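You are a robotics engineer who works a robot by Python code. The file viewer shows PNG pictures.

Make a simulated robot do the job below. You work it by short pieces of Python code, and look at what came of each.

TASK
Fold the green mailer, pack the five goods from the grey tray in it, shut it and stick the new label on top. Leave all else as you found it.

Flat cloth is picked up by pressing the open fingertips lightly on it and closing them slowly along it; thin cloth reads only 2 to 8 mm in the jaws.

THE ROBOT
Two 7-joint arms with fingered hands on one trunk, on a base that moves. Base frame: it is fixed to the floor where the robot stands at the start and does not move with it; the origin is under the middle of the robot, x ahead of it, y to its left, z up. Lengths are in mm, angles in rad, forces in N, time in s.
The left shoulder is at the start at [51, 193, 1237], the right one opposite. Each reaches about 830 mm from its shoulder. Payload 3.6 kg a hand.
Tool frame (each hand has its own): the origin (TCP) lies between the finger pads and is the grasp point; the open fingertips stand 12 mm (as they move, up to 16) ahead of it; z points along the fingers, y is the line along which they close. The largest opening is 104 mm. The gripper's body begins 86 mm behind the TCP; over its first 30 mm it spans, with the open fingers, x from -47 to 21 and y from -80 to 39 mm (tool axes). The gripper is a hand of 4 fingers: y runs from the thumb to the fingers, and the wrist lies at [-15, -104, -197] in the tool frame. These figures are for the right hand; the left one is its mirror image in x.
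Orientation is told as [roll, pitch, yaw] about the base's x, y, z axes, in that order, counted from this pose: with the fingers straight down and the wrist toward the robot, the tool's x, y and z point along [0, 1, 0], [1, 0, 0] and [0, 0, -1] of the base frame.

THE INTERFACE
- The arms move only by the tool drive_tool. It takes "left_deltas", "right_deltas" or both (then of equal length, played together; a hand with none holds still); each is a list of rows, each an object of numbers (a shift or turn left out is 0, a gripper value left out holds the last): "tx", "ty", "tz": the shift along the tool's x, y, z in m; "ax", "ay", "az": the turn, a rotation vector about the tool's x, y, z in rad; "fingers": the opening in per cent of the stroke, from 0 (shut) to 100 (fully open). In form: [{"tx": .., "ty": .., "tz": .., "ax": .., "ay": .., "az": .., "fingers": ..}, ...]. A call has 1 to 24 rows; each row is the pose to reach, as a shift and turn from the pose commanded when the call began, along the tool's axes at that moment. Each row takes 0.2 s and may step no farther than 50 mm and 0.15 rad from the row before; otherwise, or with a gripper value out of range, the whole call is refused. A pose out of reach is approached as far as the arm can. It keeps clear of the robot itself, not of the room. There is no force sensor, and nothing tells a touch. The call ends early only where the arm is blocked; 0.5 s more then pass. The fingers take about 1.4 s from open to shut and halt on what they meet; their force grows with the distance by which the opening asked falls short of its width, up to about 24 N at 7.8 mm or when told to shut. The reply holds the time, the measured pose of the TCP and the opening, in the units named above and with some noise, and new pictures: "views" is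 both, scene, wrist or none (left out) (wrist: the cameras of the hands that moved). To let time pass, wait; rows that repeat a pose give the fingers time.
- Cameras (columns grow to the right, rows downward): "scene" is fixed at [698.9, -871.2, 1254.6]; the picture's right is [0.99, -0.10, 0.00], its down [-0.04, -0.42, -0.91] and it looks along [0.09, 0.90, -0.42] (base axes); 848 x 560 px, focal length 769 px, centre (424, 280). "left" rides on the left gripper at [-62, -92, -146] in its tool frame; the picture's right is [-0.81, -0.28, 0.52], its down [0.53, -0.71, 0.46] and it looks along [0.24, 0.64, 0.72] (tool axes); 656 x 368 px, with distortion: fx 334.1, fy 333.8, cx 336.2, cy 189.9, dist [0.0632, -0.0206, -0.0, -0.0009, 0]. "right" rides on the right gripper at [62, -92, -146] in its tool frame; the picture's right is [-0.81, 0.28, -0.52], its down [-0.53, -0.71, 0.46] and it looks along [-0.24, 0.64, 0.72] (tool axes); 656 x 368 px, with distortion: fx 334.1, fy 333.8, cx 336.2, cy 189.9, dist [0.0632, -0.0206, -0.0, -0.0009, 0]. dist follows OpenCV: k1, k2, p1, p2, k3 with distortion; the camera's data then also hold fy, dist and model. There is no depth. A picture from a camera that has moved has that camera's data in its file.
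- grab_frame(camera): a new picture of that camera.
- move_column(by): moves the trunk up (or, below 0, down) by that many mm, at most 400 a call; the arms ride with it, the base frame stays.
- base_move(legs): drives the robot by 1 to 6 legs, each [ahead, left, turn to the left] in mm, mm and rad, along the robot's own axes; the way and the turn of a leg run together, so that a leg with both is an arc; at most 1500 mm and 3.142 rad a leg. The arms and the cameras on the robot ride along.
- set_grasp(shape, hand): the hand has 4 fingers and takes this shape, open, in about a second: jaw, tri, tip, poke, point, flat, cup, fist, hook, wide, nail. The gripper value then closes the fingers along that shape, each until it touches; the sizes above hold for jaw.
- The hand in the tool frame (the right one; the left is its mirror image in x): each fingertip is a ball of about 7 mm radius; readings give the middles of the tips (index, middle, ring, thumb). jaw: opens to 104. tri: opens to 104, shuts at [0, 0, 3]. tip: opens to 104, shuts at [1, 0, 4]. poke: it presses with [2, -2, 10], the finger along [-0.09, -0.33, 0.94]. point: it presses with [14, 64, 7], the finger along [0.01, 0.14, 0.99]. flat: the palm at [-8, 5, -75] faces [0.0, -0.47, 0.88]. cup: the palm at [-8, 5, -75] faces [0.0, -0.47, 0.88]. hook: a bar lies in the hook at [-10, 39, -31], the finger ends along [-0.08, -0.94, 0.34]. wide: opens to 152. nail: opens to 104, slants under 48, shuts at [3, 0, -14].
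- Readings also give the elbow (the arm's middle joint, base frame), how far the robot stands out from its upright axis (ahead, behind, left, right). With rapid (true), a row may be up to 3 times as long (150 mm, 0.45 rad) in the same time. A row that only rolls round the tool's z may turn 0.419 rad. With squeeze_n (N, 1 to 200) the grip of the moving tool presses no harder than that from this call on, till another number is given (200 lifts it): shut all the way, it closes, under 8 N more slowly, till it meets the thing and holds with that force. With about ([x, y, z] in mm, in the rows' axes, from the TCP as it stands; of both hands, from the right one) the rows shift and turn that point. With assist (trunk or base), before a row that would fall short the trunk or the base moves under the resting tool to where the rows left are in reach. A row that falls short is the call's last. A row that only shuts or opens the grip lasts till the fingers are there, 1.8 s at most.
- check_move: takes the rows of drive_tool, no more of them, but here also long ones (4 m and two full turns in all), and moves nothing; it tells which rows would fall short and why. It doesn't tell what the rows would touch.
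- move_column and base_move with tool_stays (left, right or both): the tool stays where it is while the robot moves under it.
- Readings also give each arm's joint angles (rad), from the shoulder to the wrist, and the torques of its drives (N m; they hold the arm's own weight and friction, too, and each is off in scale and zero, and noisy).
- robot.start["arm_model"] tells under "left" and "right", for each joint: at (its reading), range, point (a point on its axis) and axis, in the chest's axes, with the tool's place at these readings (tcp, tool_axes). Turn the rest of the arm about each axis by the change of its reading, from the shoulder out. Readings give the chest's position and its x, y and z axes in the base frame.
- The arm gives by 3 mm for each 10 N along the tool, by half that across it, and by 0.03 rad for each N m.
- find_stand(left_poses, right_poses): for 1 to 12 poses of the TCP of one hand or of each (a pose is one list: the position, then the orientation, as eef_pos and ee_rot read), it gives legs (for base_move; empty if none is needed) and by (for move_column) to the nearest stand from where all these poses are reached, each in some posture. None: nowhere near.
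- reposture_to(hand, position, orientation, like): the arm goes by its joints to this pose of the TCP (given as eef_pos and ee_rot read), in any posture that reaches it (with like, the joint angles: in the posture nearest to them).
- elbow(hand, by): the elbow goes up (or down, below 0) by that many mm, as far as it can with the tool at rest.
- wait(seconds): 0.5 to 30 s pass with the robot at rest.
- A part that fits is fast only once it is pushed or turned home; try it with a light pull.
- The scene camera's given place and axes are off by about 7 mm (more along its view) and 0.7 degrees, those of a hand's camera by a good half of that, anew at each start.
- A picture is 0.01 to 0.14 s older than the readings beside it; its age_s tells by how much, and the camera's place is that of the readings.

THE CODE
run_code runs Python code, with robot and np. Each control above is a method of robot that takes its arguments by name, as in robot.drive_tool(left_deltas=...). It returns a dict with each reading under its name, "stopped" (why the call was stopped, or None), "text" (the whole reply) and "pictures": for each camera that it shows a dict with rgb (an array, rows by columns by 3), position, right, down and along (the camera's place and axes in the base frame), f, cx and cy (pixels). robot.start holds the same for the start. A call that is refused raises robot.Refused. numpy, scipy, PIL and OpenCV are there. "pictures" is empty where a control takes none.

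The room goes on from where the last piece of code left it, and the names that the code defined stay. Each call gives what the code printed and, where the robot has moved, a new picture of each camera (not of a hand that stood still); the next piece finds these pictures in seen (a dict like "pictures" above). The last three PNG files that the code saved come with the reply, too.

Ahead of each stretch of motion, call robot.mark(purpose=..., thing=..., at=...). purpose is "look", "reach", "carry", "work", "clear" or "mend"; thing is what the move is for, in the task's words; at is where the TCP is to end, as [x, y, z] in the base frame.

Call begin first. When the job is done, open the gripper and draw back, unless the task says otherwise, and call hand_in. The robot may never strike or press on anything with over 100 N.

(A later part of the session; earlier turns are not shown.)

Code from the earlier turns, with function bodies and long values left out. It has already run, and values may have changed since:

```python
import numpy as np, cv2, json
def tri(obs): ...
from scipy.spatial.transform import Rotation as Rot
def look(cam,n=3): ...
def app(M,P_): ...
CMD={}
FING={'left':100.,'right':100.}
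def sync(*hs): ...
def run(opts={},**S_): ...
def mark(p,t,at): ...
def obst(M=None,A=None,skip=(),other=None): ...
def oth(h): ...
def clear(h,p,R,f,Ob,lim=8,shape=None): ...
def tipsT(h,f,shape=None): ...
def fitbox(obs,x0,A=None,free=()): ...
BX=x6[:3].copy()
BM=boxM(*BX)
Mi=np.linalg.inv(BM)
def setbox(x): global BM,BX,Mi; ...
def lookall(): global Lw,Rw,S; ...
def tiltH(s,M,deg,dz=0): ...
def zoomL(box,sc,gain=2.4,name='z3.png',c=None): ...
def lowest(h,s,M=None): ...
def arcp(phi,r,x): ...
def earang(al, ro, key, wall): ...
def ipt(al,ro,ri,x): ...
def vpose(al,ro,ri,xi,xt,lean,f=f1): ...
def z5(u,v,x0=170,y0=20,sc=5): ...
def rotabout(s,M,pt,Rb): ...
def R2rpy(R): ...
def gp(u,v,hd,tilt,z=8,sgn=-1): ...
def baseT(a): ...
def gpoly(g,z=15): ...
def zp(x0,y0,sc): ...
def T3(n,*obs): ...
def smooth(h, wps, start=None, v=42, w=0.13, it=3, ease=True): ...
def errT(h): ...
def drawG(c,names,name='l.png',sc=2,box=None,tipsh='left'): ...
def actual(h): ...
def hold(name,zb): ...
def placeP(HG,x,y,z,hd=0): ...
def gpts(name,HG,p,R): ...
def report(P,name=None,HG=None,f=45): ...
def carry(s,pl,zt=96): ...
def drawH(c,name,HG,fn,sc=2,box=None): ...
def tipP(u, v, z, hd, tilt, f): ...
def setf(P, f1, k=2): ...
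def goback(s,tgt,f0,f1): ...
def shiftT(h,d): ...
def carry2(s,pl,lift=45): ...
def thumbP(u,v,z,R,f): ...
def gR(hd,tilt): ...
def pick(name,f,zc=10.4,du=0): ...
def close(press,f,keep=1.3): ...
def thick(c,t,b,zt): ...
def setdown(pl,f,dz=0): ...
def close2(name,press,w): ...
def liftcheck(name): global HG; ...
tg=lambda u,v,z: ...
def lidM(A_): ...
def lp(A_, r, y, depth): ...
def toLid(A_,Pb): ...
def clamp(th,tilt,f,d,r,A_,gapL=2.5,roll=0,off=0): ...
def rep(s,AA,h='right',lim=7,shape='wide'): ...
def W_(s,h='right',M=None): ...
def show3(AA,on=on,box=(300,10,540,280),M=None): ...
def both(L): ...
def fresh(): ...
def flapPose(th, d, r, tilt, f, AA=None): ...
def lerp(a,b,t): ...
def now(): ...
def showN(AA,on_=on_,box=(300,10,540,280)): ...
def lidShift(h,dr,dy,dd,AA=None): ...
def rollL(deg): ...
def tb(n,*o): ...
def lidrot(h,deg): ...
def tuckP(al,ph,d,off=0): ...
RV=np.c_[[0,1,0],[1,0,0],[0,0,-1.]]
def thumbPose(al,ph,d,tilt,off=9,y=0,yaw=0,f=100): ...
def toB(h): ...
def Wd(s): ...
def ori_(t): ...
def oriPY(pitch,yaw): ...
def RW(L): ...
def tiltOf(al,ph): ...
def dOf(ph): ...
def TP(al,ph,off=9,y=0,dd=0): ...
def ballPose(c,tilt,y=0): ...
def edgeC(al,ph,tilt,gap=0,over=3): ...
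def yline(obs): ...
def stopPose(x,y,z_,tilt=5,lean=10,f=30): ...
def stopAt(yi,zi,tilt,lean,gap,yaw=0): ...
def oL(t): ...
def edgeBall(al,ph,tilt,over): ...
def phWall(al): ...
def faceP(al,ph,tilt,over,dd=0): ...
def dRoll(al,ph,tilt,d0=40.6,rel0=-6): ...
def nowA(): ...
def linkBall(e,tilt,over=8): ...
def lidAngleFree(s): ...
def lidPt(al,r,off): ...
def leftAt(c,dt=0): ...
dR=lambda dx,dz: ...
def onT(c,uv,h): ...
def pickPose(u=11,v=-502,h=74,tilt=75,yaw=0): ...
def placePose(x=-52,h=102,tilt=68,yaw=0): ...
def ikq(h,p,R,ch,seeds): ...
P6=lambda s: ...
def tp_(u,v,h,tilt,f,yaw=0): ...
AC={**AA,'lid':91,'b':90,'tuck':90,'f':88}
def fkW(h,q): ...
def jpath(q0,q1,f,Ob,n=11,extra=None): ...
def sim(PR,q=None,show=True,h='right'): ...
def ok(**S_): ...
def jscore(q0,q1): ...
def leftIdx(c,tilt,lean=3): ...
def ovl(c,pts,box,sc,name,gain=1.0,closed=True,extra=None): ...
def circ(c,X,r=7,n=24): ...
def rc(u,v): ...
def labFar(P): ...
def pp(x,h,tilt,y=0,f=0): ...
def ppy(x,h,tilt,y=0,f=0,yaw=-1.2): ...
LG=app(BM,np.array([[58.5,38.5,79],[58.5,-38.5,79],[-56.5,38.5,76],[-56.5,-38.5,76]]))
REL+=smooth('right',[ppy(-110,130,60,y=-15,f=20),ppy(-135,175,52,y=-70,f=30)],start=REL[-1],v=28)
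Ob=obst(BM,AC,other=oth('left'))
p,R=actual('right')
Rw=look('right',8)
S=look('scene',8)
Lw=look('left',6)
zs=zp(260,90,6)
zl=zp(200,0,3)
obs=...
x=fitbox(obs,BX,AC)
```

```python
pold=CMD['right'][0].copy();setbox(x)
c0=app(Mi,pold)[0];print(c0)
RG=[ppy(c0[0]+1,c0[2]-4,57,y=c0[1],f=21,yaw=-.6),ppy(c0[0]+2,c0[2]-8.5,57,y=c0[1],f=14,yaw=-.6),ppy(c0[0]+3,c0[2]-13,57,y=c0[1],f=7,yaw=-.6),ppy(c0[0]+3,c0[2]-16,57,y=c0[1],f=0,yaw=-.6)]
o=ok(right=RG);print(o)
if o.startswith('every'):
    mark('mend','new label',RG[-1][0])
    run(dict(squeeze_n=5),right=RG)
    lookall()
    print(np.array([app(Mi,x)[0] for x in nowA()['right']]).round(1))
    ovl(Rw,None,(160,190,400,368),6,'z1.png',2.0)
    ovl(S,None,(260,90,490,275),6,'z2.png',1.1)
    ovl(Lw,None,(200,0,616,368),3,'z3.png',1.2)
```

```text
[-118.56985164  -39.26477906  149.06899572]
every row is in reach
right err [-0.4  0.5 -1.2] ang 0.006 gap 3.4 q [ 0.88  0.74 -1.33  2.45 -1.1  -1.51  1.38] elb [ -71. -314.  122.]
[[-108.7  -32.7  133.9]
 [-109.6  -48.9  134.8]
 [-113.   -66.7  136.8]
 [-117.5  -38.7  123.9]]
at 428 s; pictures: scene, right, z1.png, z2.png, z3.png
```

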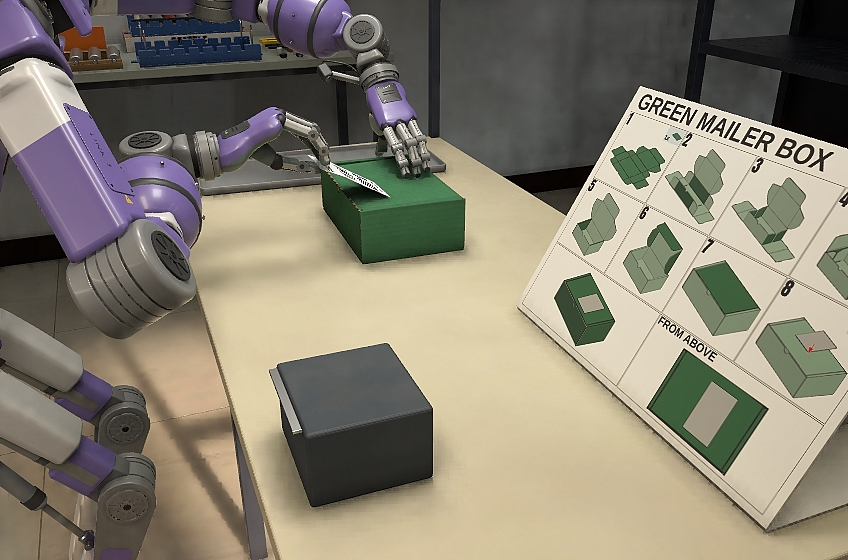

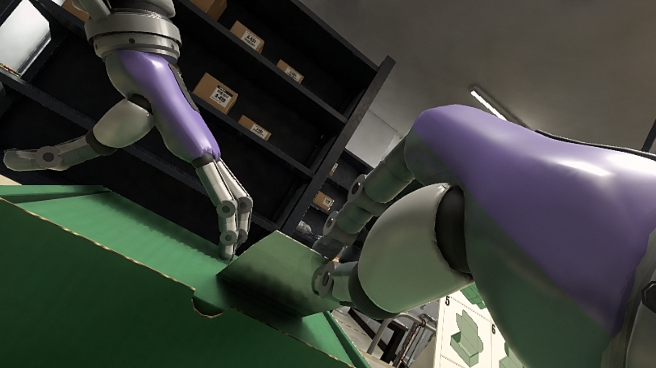

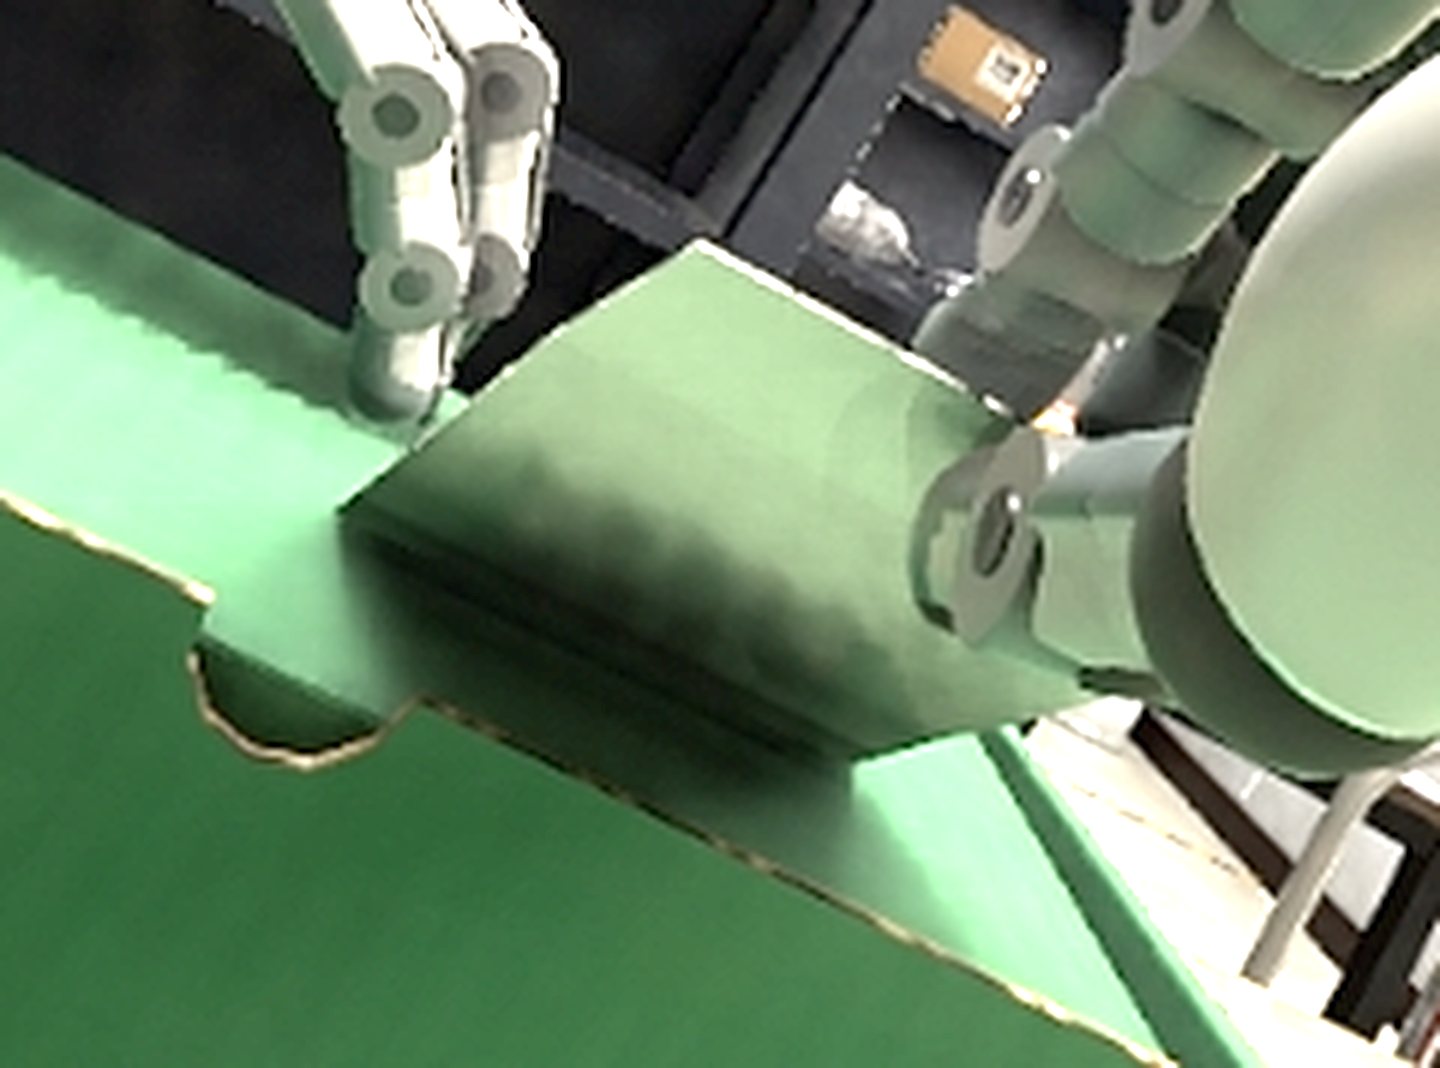

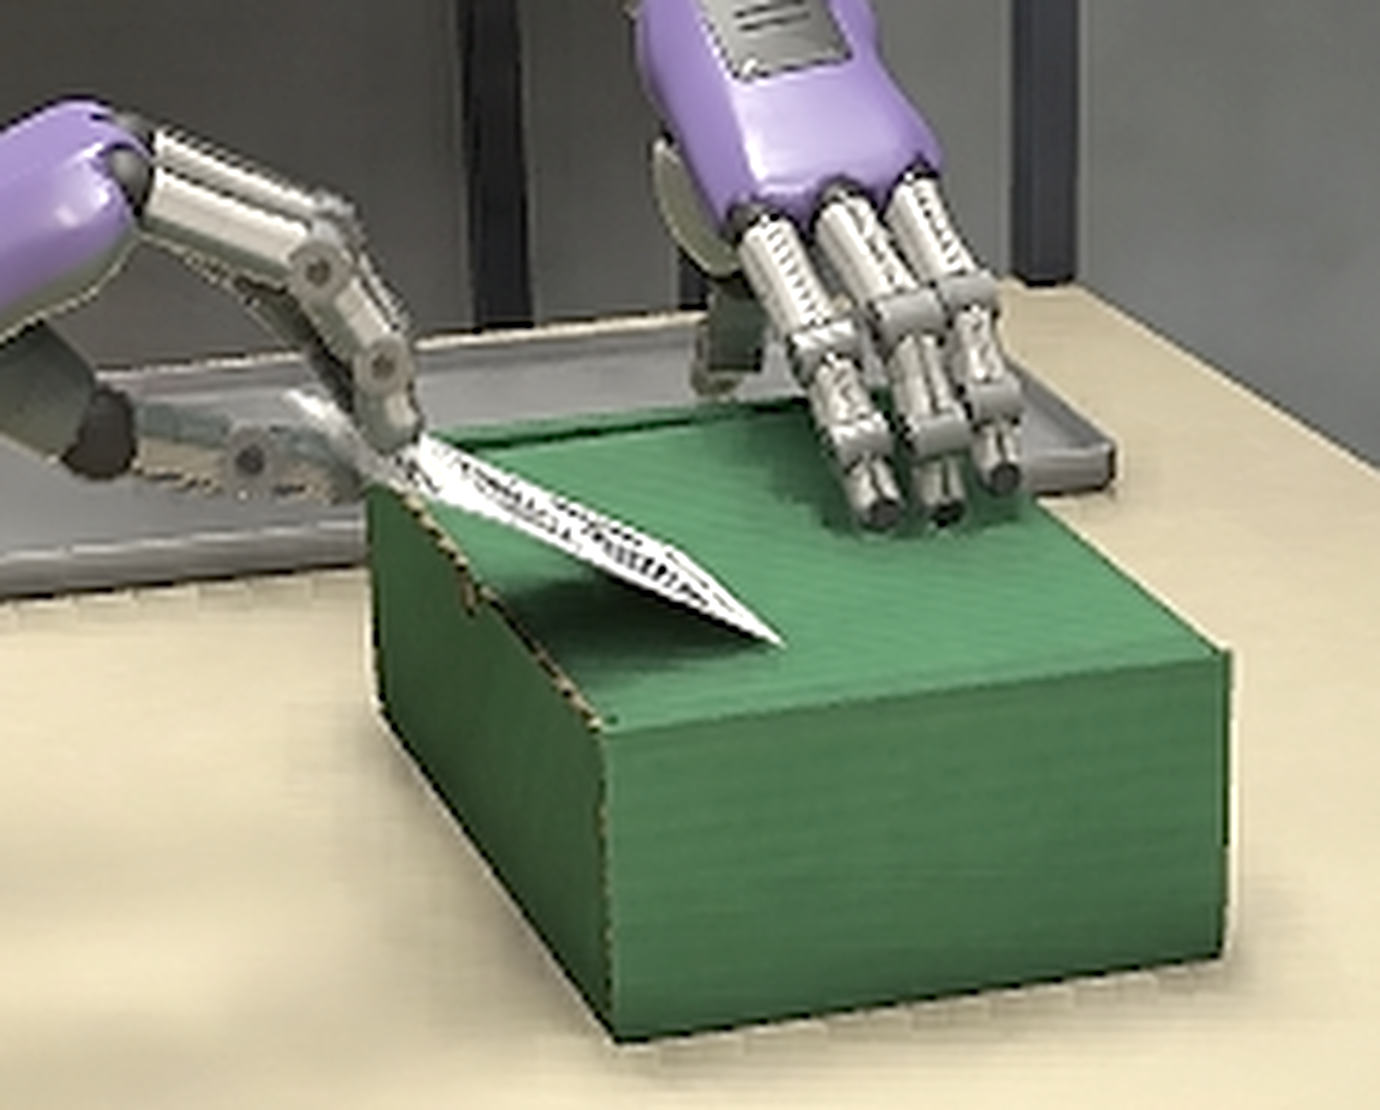

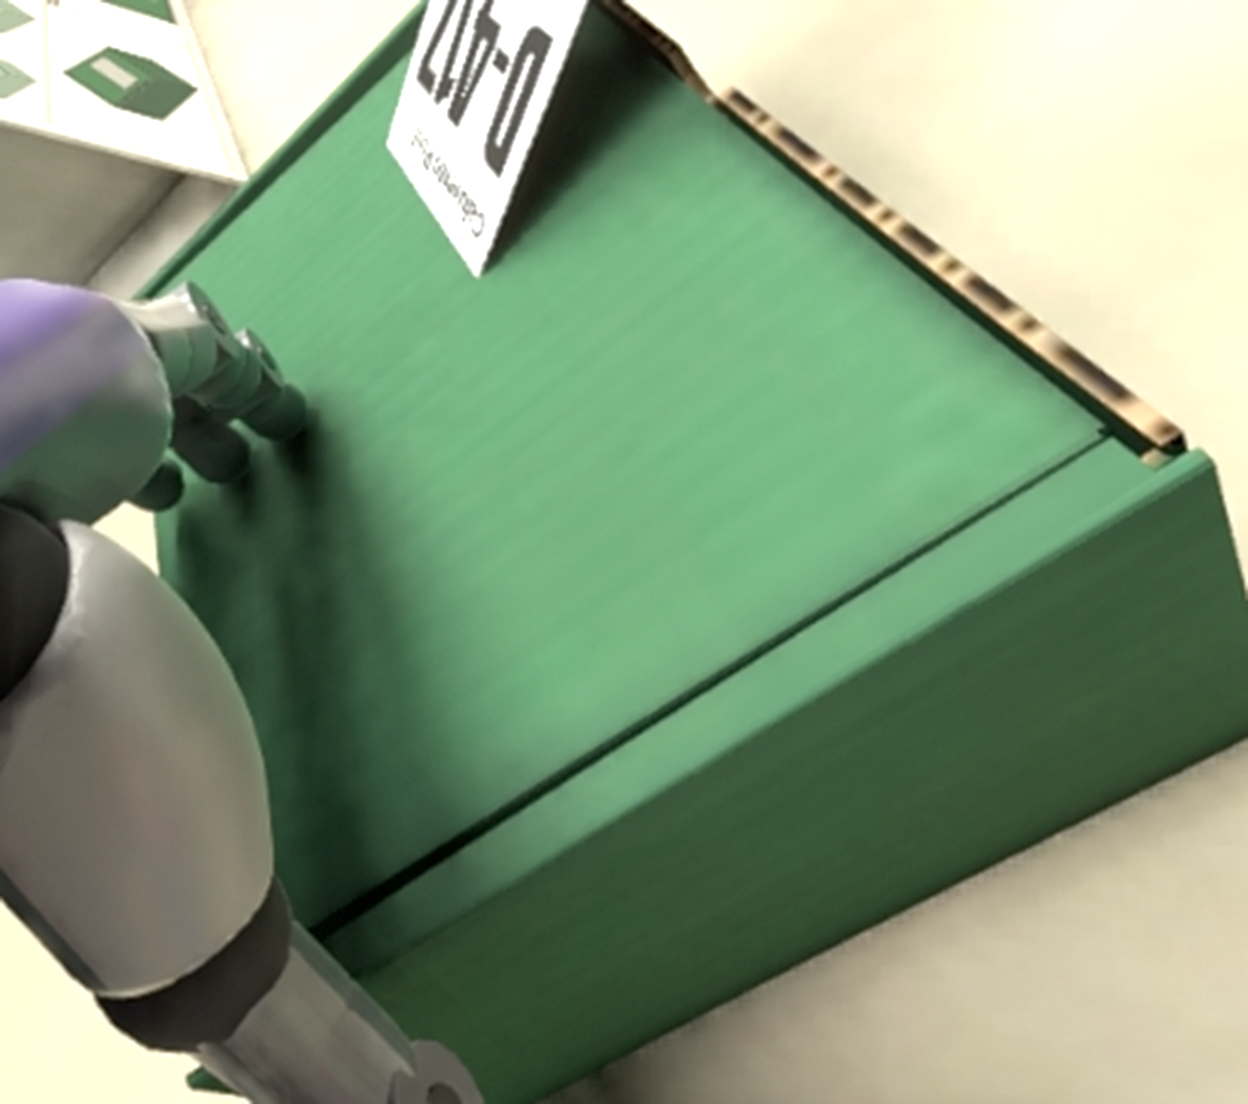

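```python
r=robot.grab_frame(camera='right');print({k:r[k] for k in r if k in('right_finger_gap','right_fingertips')}, list(r)[:30])
lookall()
ovl(Rw,None,(160,190,400,368),6,'z1.png',2.0)
ovl(S,None,(260,90,490,275),6,'z2.png',1.1)
ovl(Lw,None,(200,0,616,368),3,'z3.png',1.2)
```

```text
{} ['stopped', 'text', 'taken', 'pictures']
at 428 s; pictures: z1.png, z2.png, z3.png
```

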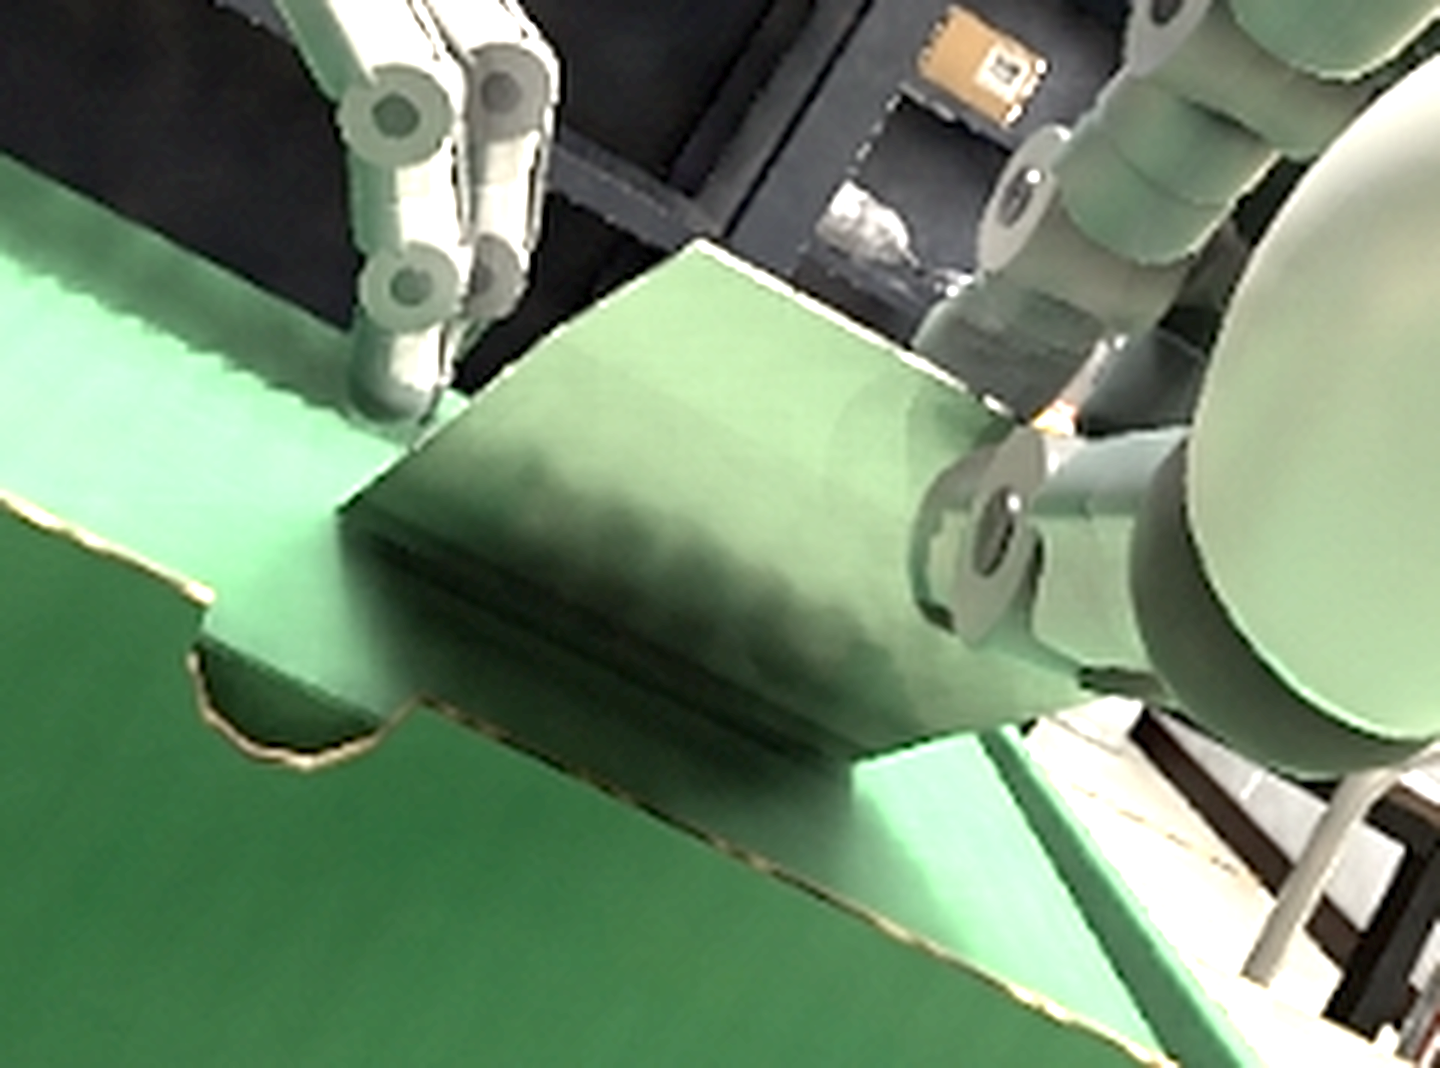

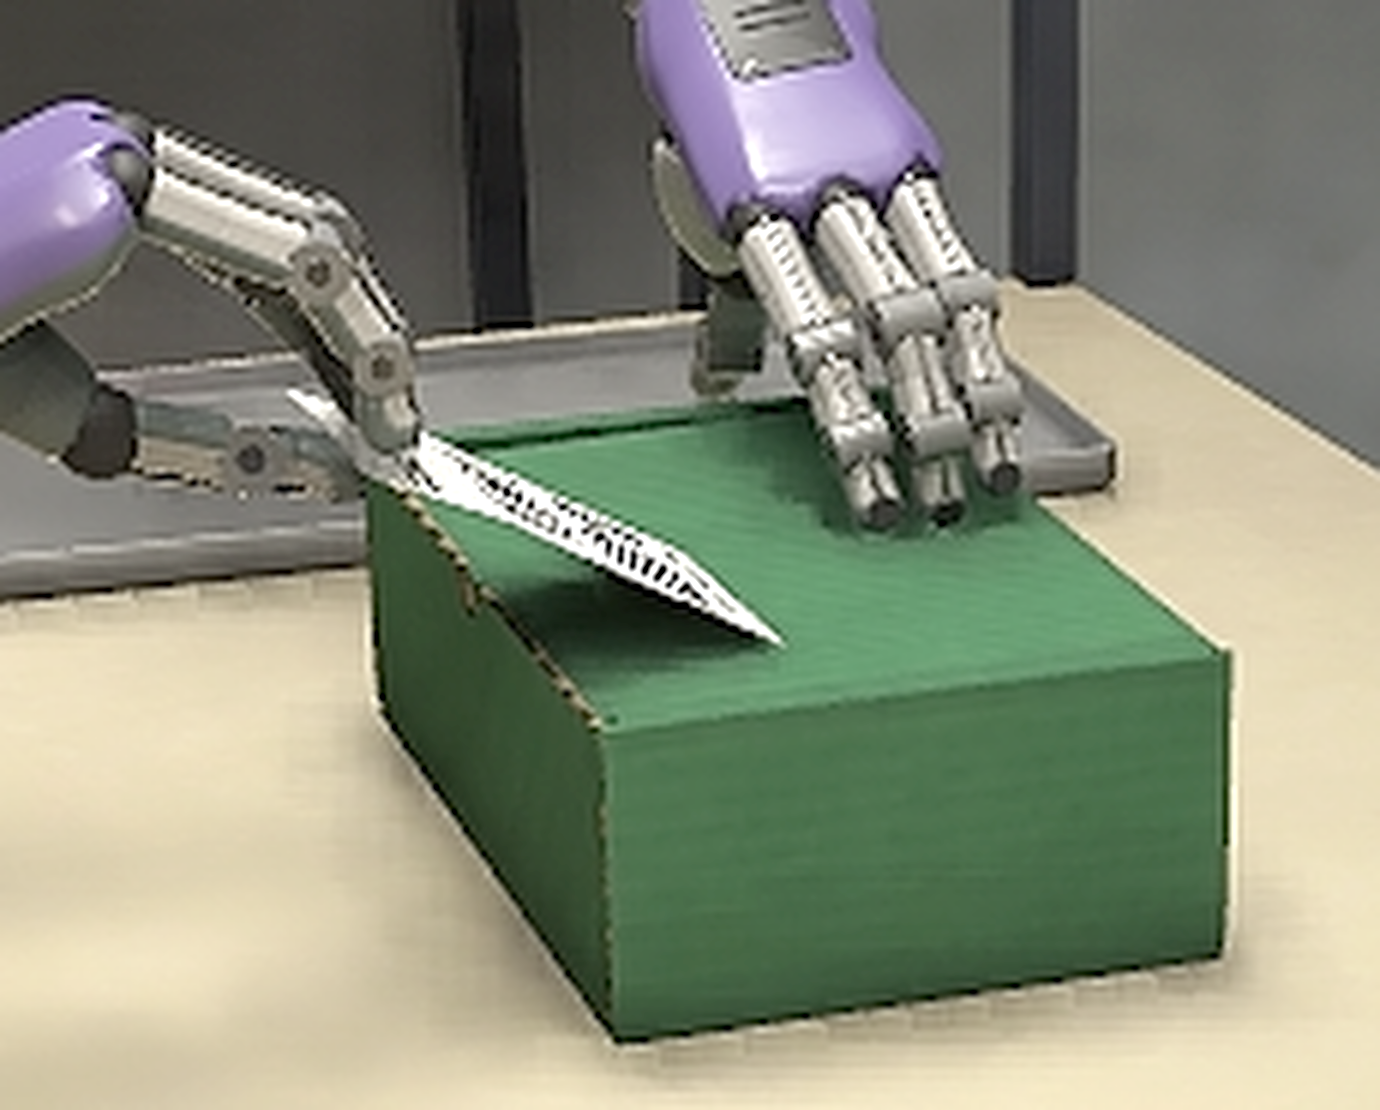

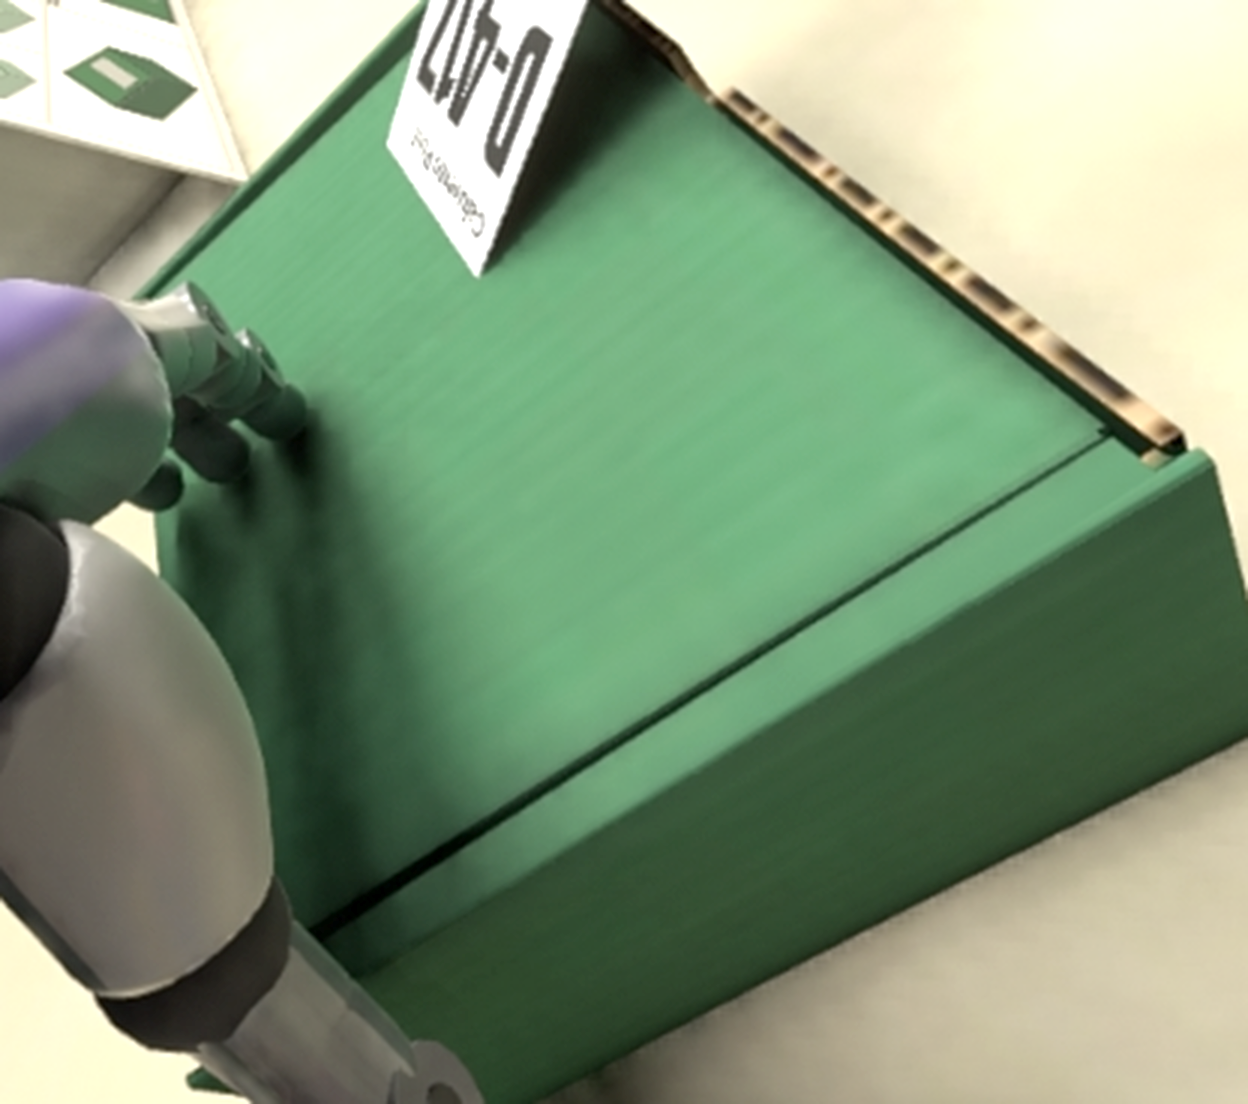

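```python
AB=ppy(-29,157,68,yaw=-1.2)
PR=smooth('right',[ppy(-106,158,63,y=-32),ppy(-60,165,68,y=-8),AB],v=20)
LH=leftIdx((38,4,132),7)
PL=smooth('left',[leftIdx((29,1,110),7),LH],v=22)
o=ok(left=PL,right=PR);print(len(PL),len(PR),o)
if o.startswith('every'):
    mark('mend','new label',AB[0])
    run({},left=PL,right=PR)
    lookall()
    print(np.array([app(Mi,x)[0] for x in nowA()['right']]).round(1))
    LG=app(BM,np.array([[58.5,38.5,79],[58.5,-38.5,79],[-56.5,38.5,76],[-56.5,-38.5,76]]))
    ovl(Rw,None,(120,150,420,368),4,'z1.png',1.4)
    ovl(S,LG,(260,90,490,275),6,'z2.png',1.1)
    ovl(Lw,LG,(200,0,616,368),3,'z3.png',1.2)
```

```text
4 7 every row is in reach
left err [ 0.4 -1.  -1. ] ang 0.017 gap 151.0 q [ 2.14  0.49 -1.83  1.24  2.3  -0.89 -1.18] elb [127. 382. 360.]
right err [ 0.8  0.6 -0.3] ang 0.012 gap 0.0 q [ 1.05  0.56 -1.28  2.15 -1.12 -1.4   1.46] elb [ -16. -269.  115.]
[[-22.3   6.9 159.7]
 [-22.6 -10.5 159.6]
 [-28.6 -26.5 156.6]
 [-28.    1.2 149.7]]
at 430 s; pictures: scene, right, left, z1.png, z2.png, z3.png
```

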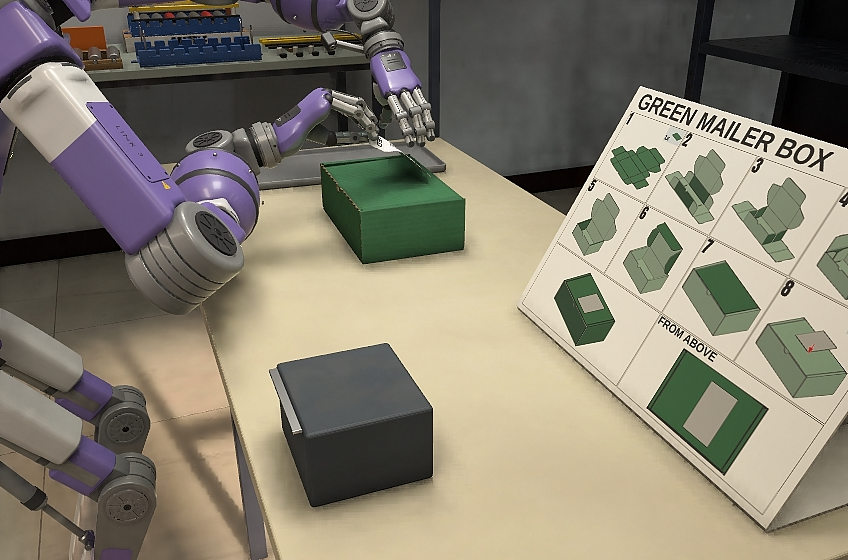

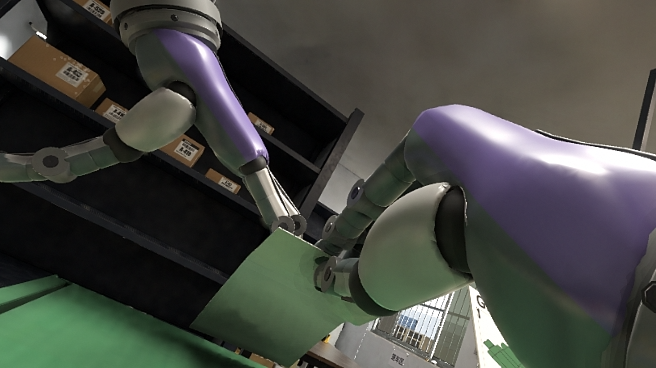

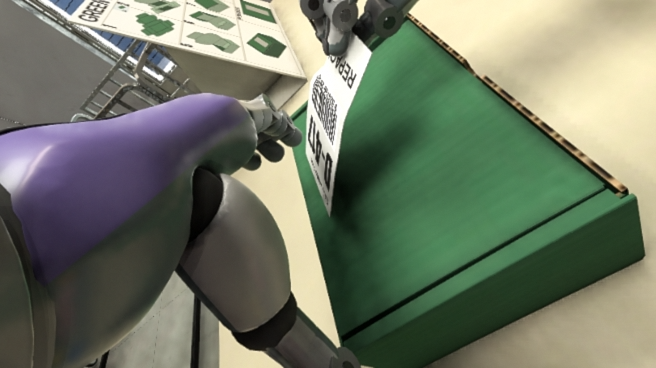

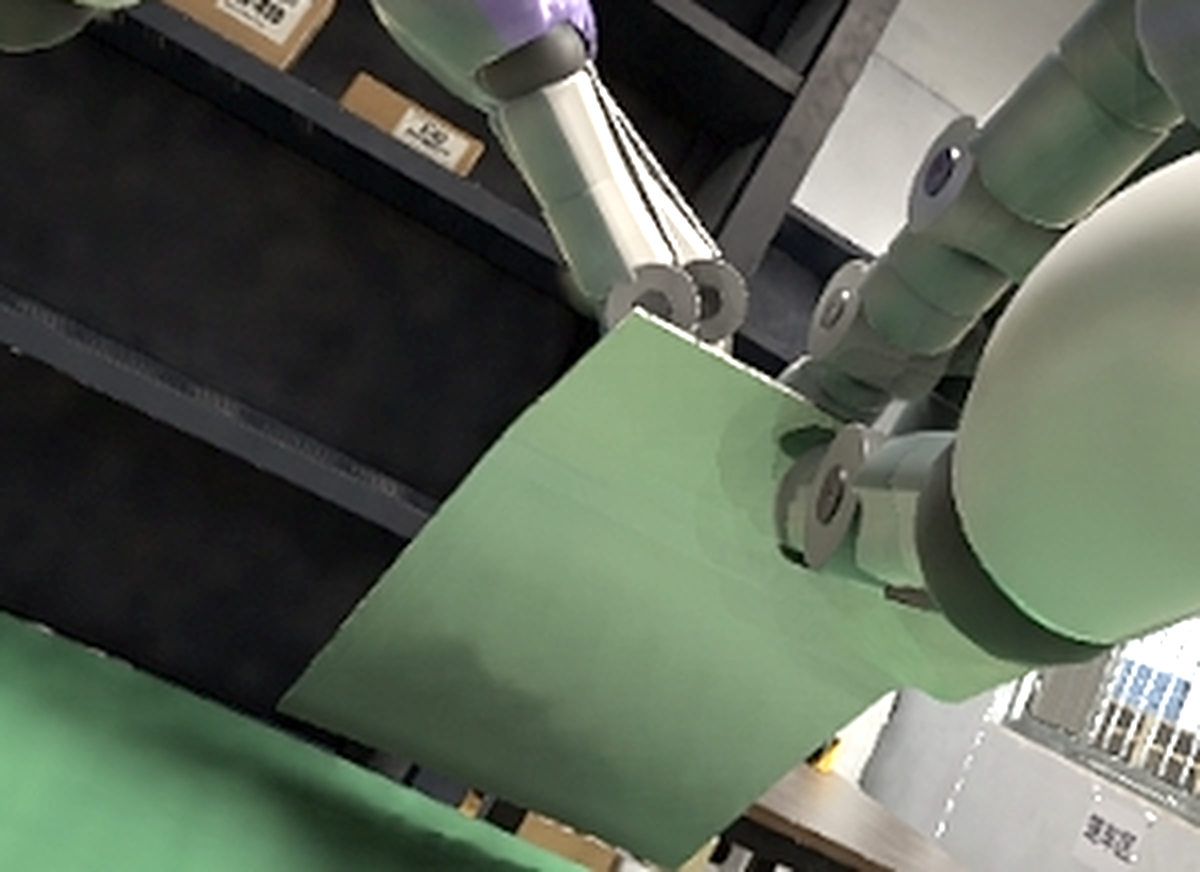

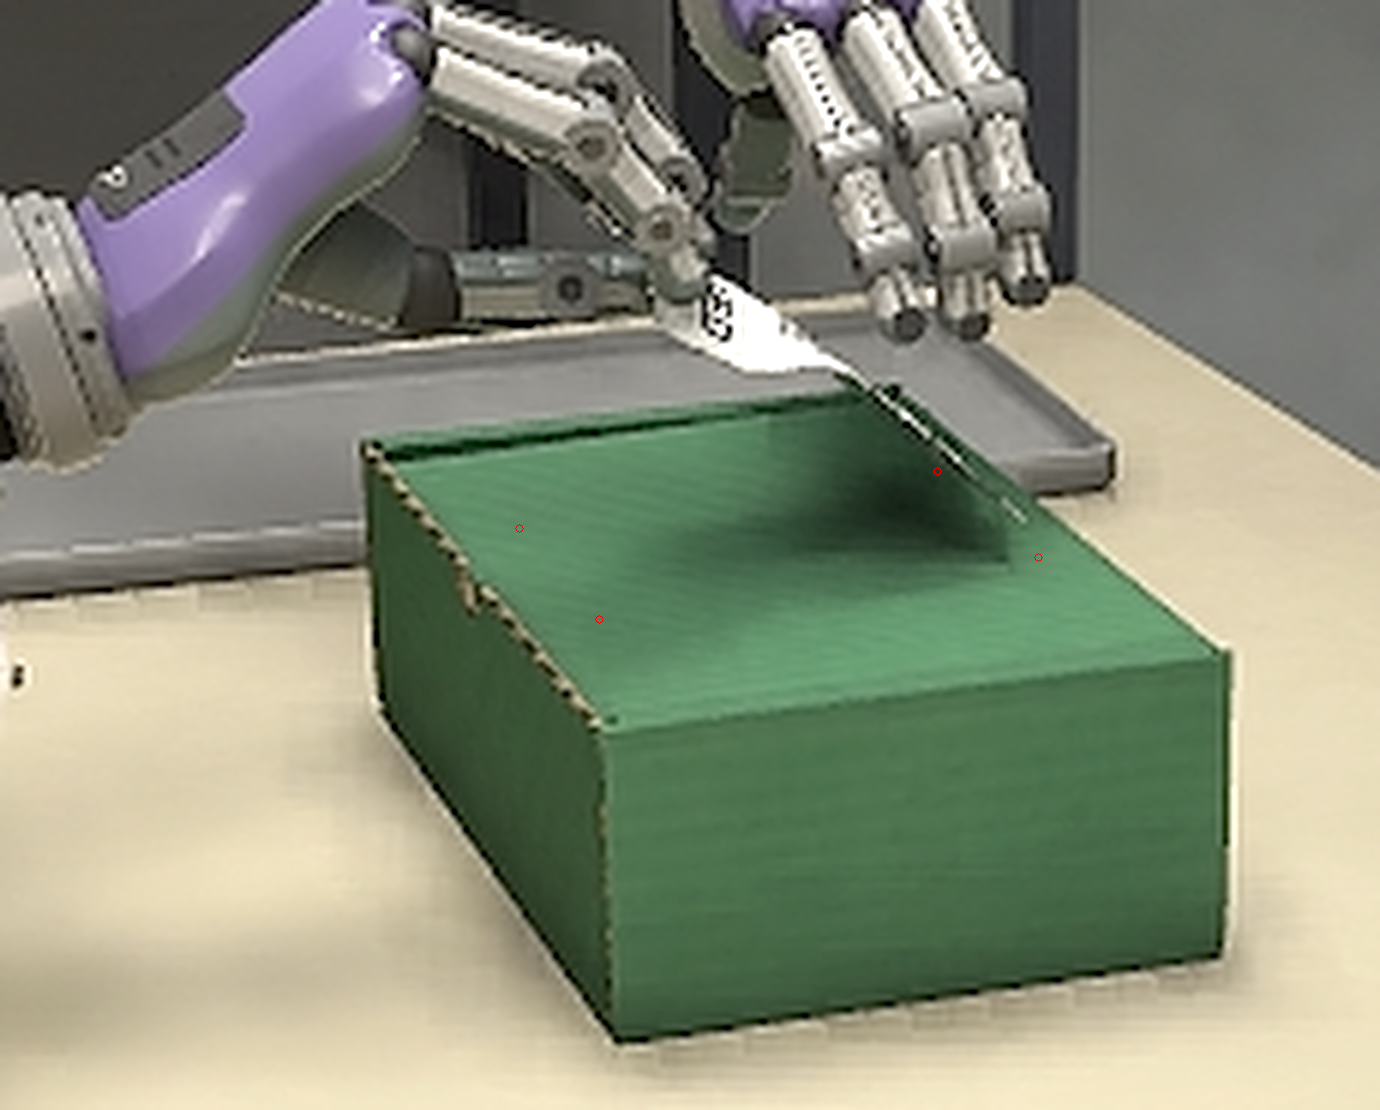

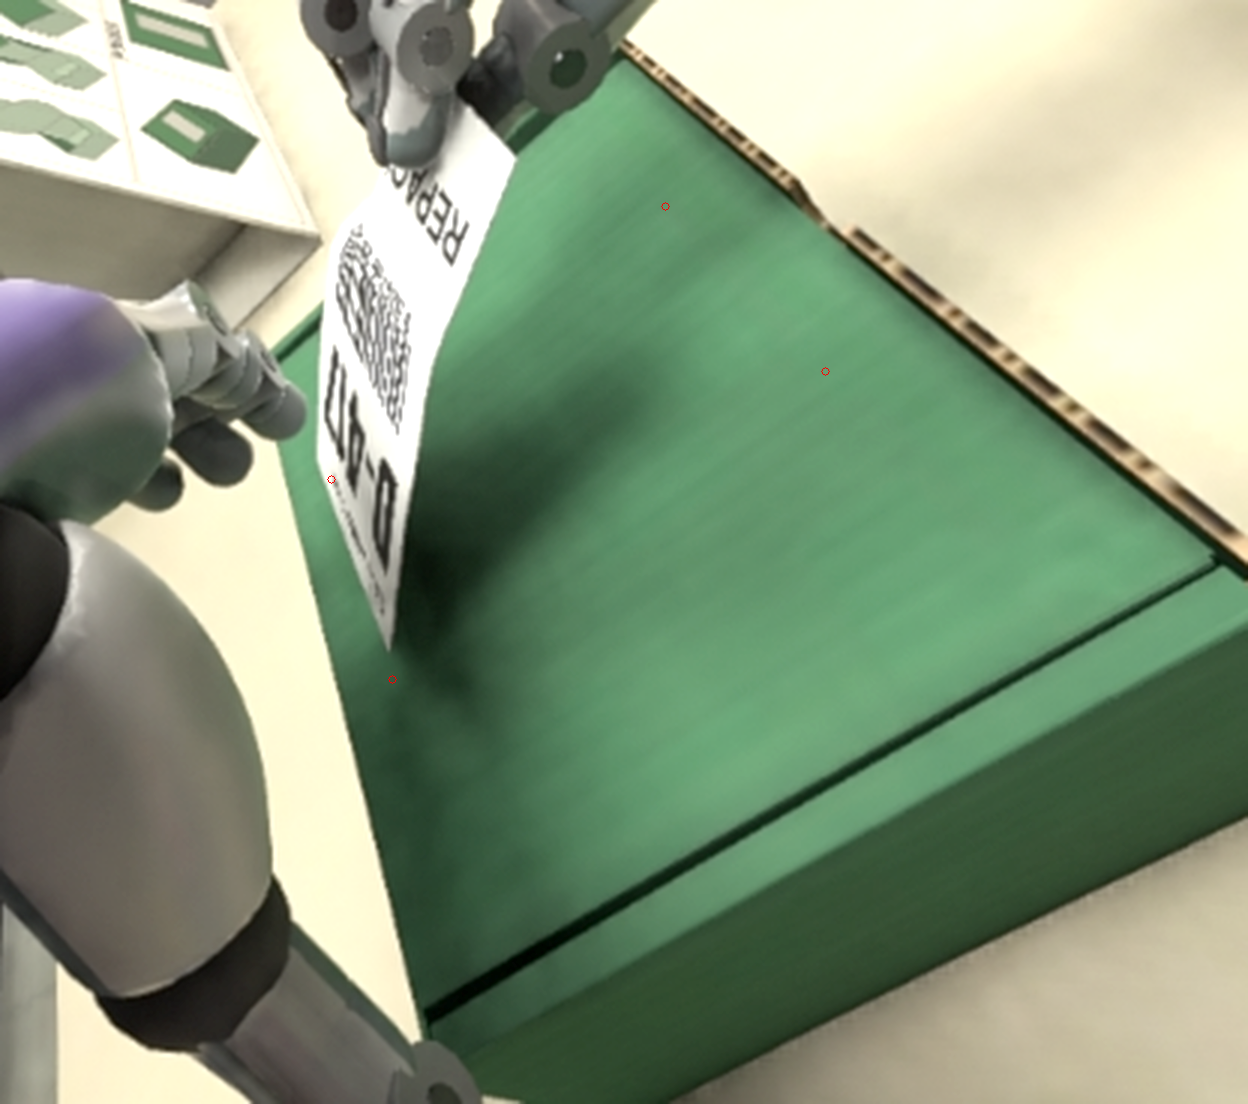

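```python
zr=zp(120,150,4);zs=zp(260,90,6);zl=zp(200,0,3);Q={}
for n,o in [('FR',[rc(677,870),(S,*zs(1028,525)),(Lw,*zl(317,462))]),('FL',[rc(277,708),(Lw,*zl(390,652))]),('NL',[rc(637,308),(Lw,*zl(518,156))])]:
    X,e=tri(o);Q[n]=app(Mi,X)[0];print(n,Q[n].round(1),e)
d=Q['FL']-Q['NL'];y1=np.degrees(np.arctan2(d[1],d[0]));d=Q['FL']-Q['FR'];y2=np.degrees(np.arctan2(-d[0],d[1]));print(y1,y2)
yw=float(np.clip(-1.2-(y1+y2)/2*.8,-5,0));print(yw)
LAY=[ppy(x_,z_,t_,y=-.3,yaw=yw) for x_,z_,t_ in [(-26,151,68),(-25,145,68),(-30,138,67.5),(-36,128,66.5),(-41,117,65),(-43.5,108,64),(-45,101,63)]]
o=ok(right=LAY);print(o)
if o.startswith('every'):
    mark('mend','new label',LAY[-1][0])
    run({},right=LAY)
    lookall()
    print(np.array([app(Mi,x)[0] for x in nowA()['right']]).round(1))
    ovl(S,LG,(260,90,490,275),6,'z2.png',1.1)
    ovl(Lw,LG,(200,0,616,368),3,'z3.png',1.2)
```

```text
FR [ 56.5 -35.9  88.4] [1.7, 1.6, 0.6]
FL [51.5 40.5 88.4] [0.5, 0.5]
NL [-35.5  38.1 157.9] [0.4, 0.4]
1.5663379940604814 3.796182796875125
-3.3450083163742423
every row is in reach
right err [-0.3  1.1 -0. ] ang 0.008 gap 0.0 q [ 0.97  0.54 -1.32  2.07 -1.17 -1.44  1.52] elb [ -33. -261.   99.]
[[-40.    7.4 103.1]
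 [-40.2 -10.  104. ]
 [-46.  -25.1 100.8]
 [-45.6   1.7  94. ]]
at 432 s; pictures: scene, right, z2.png, z3.png
```

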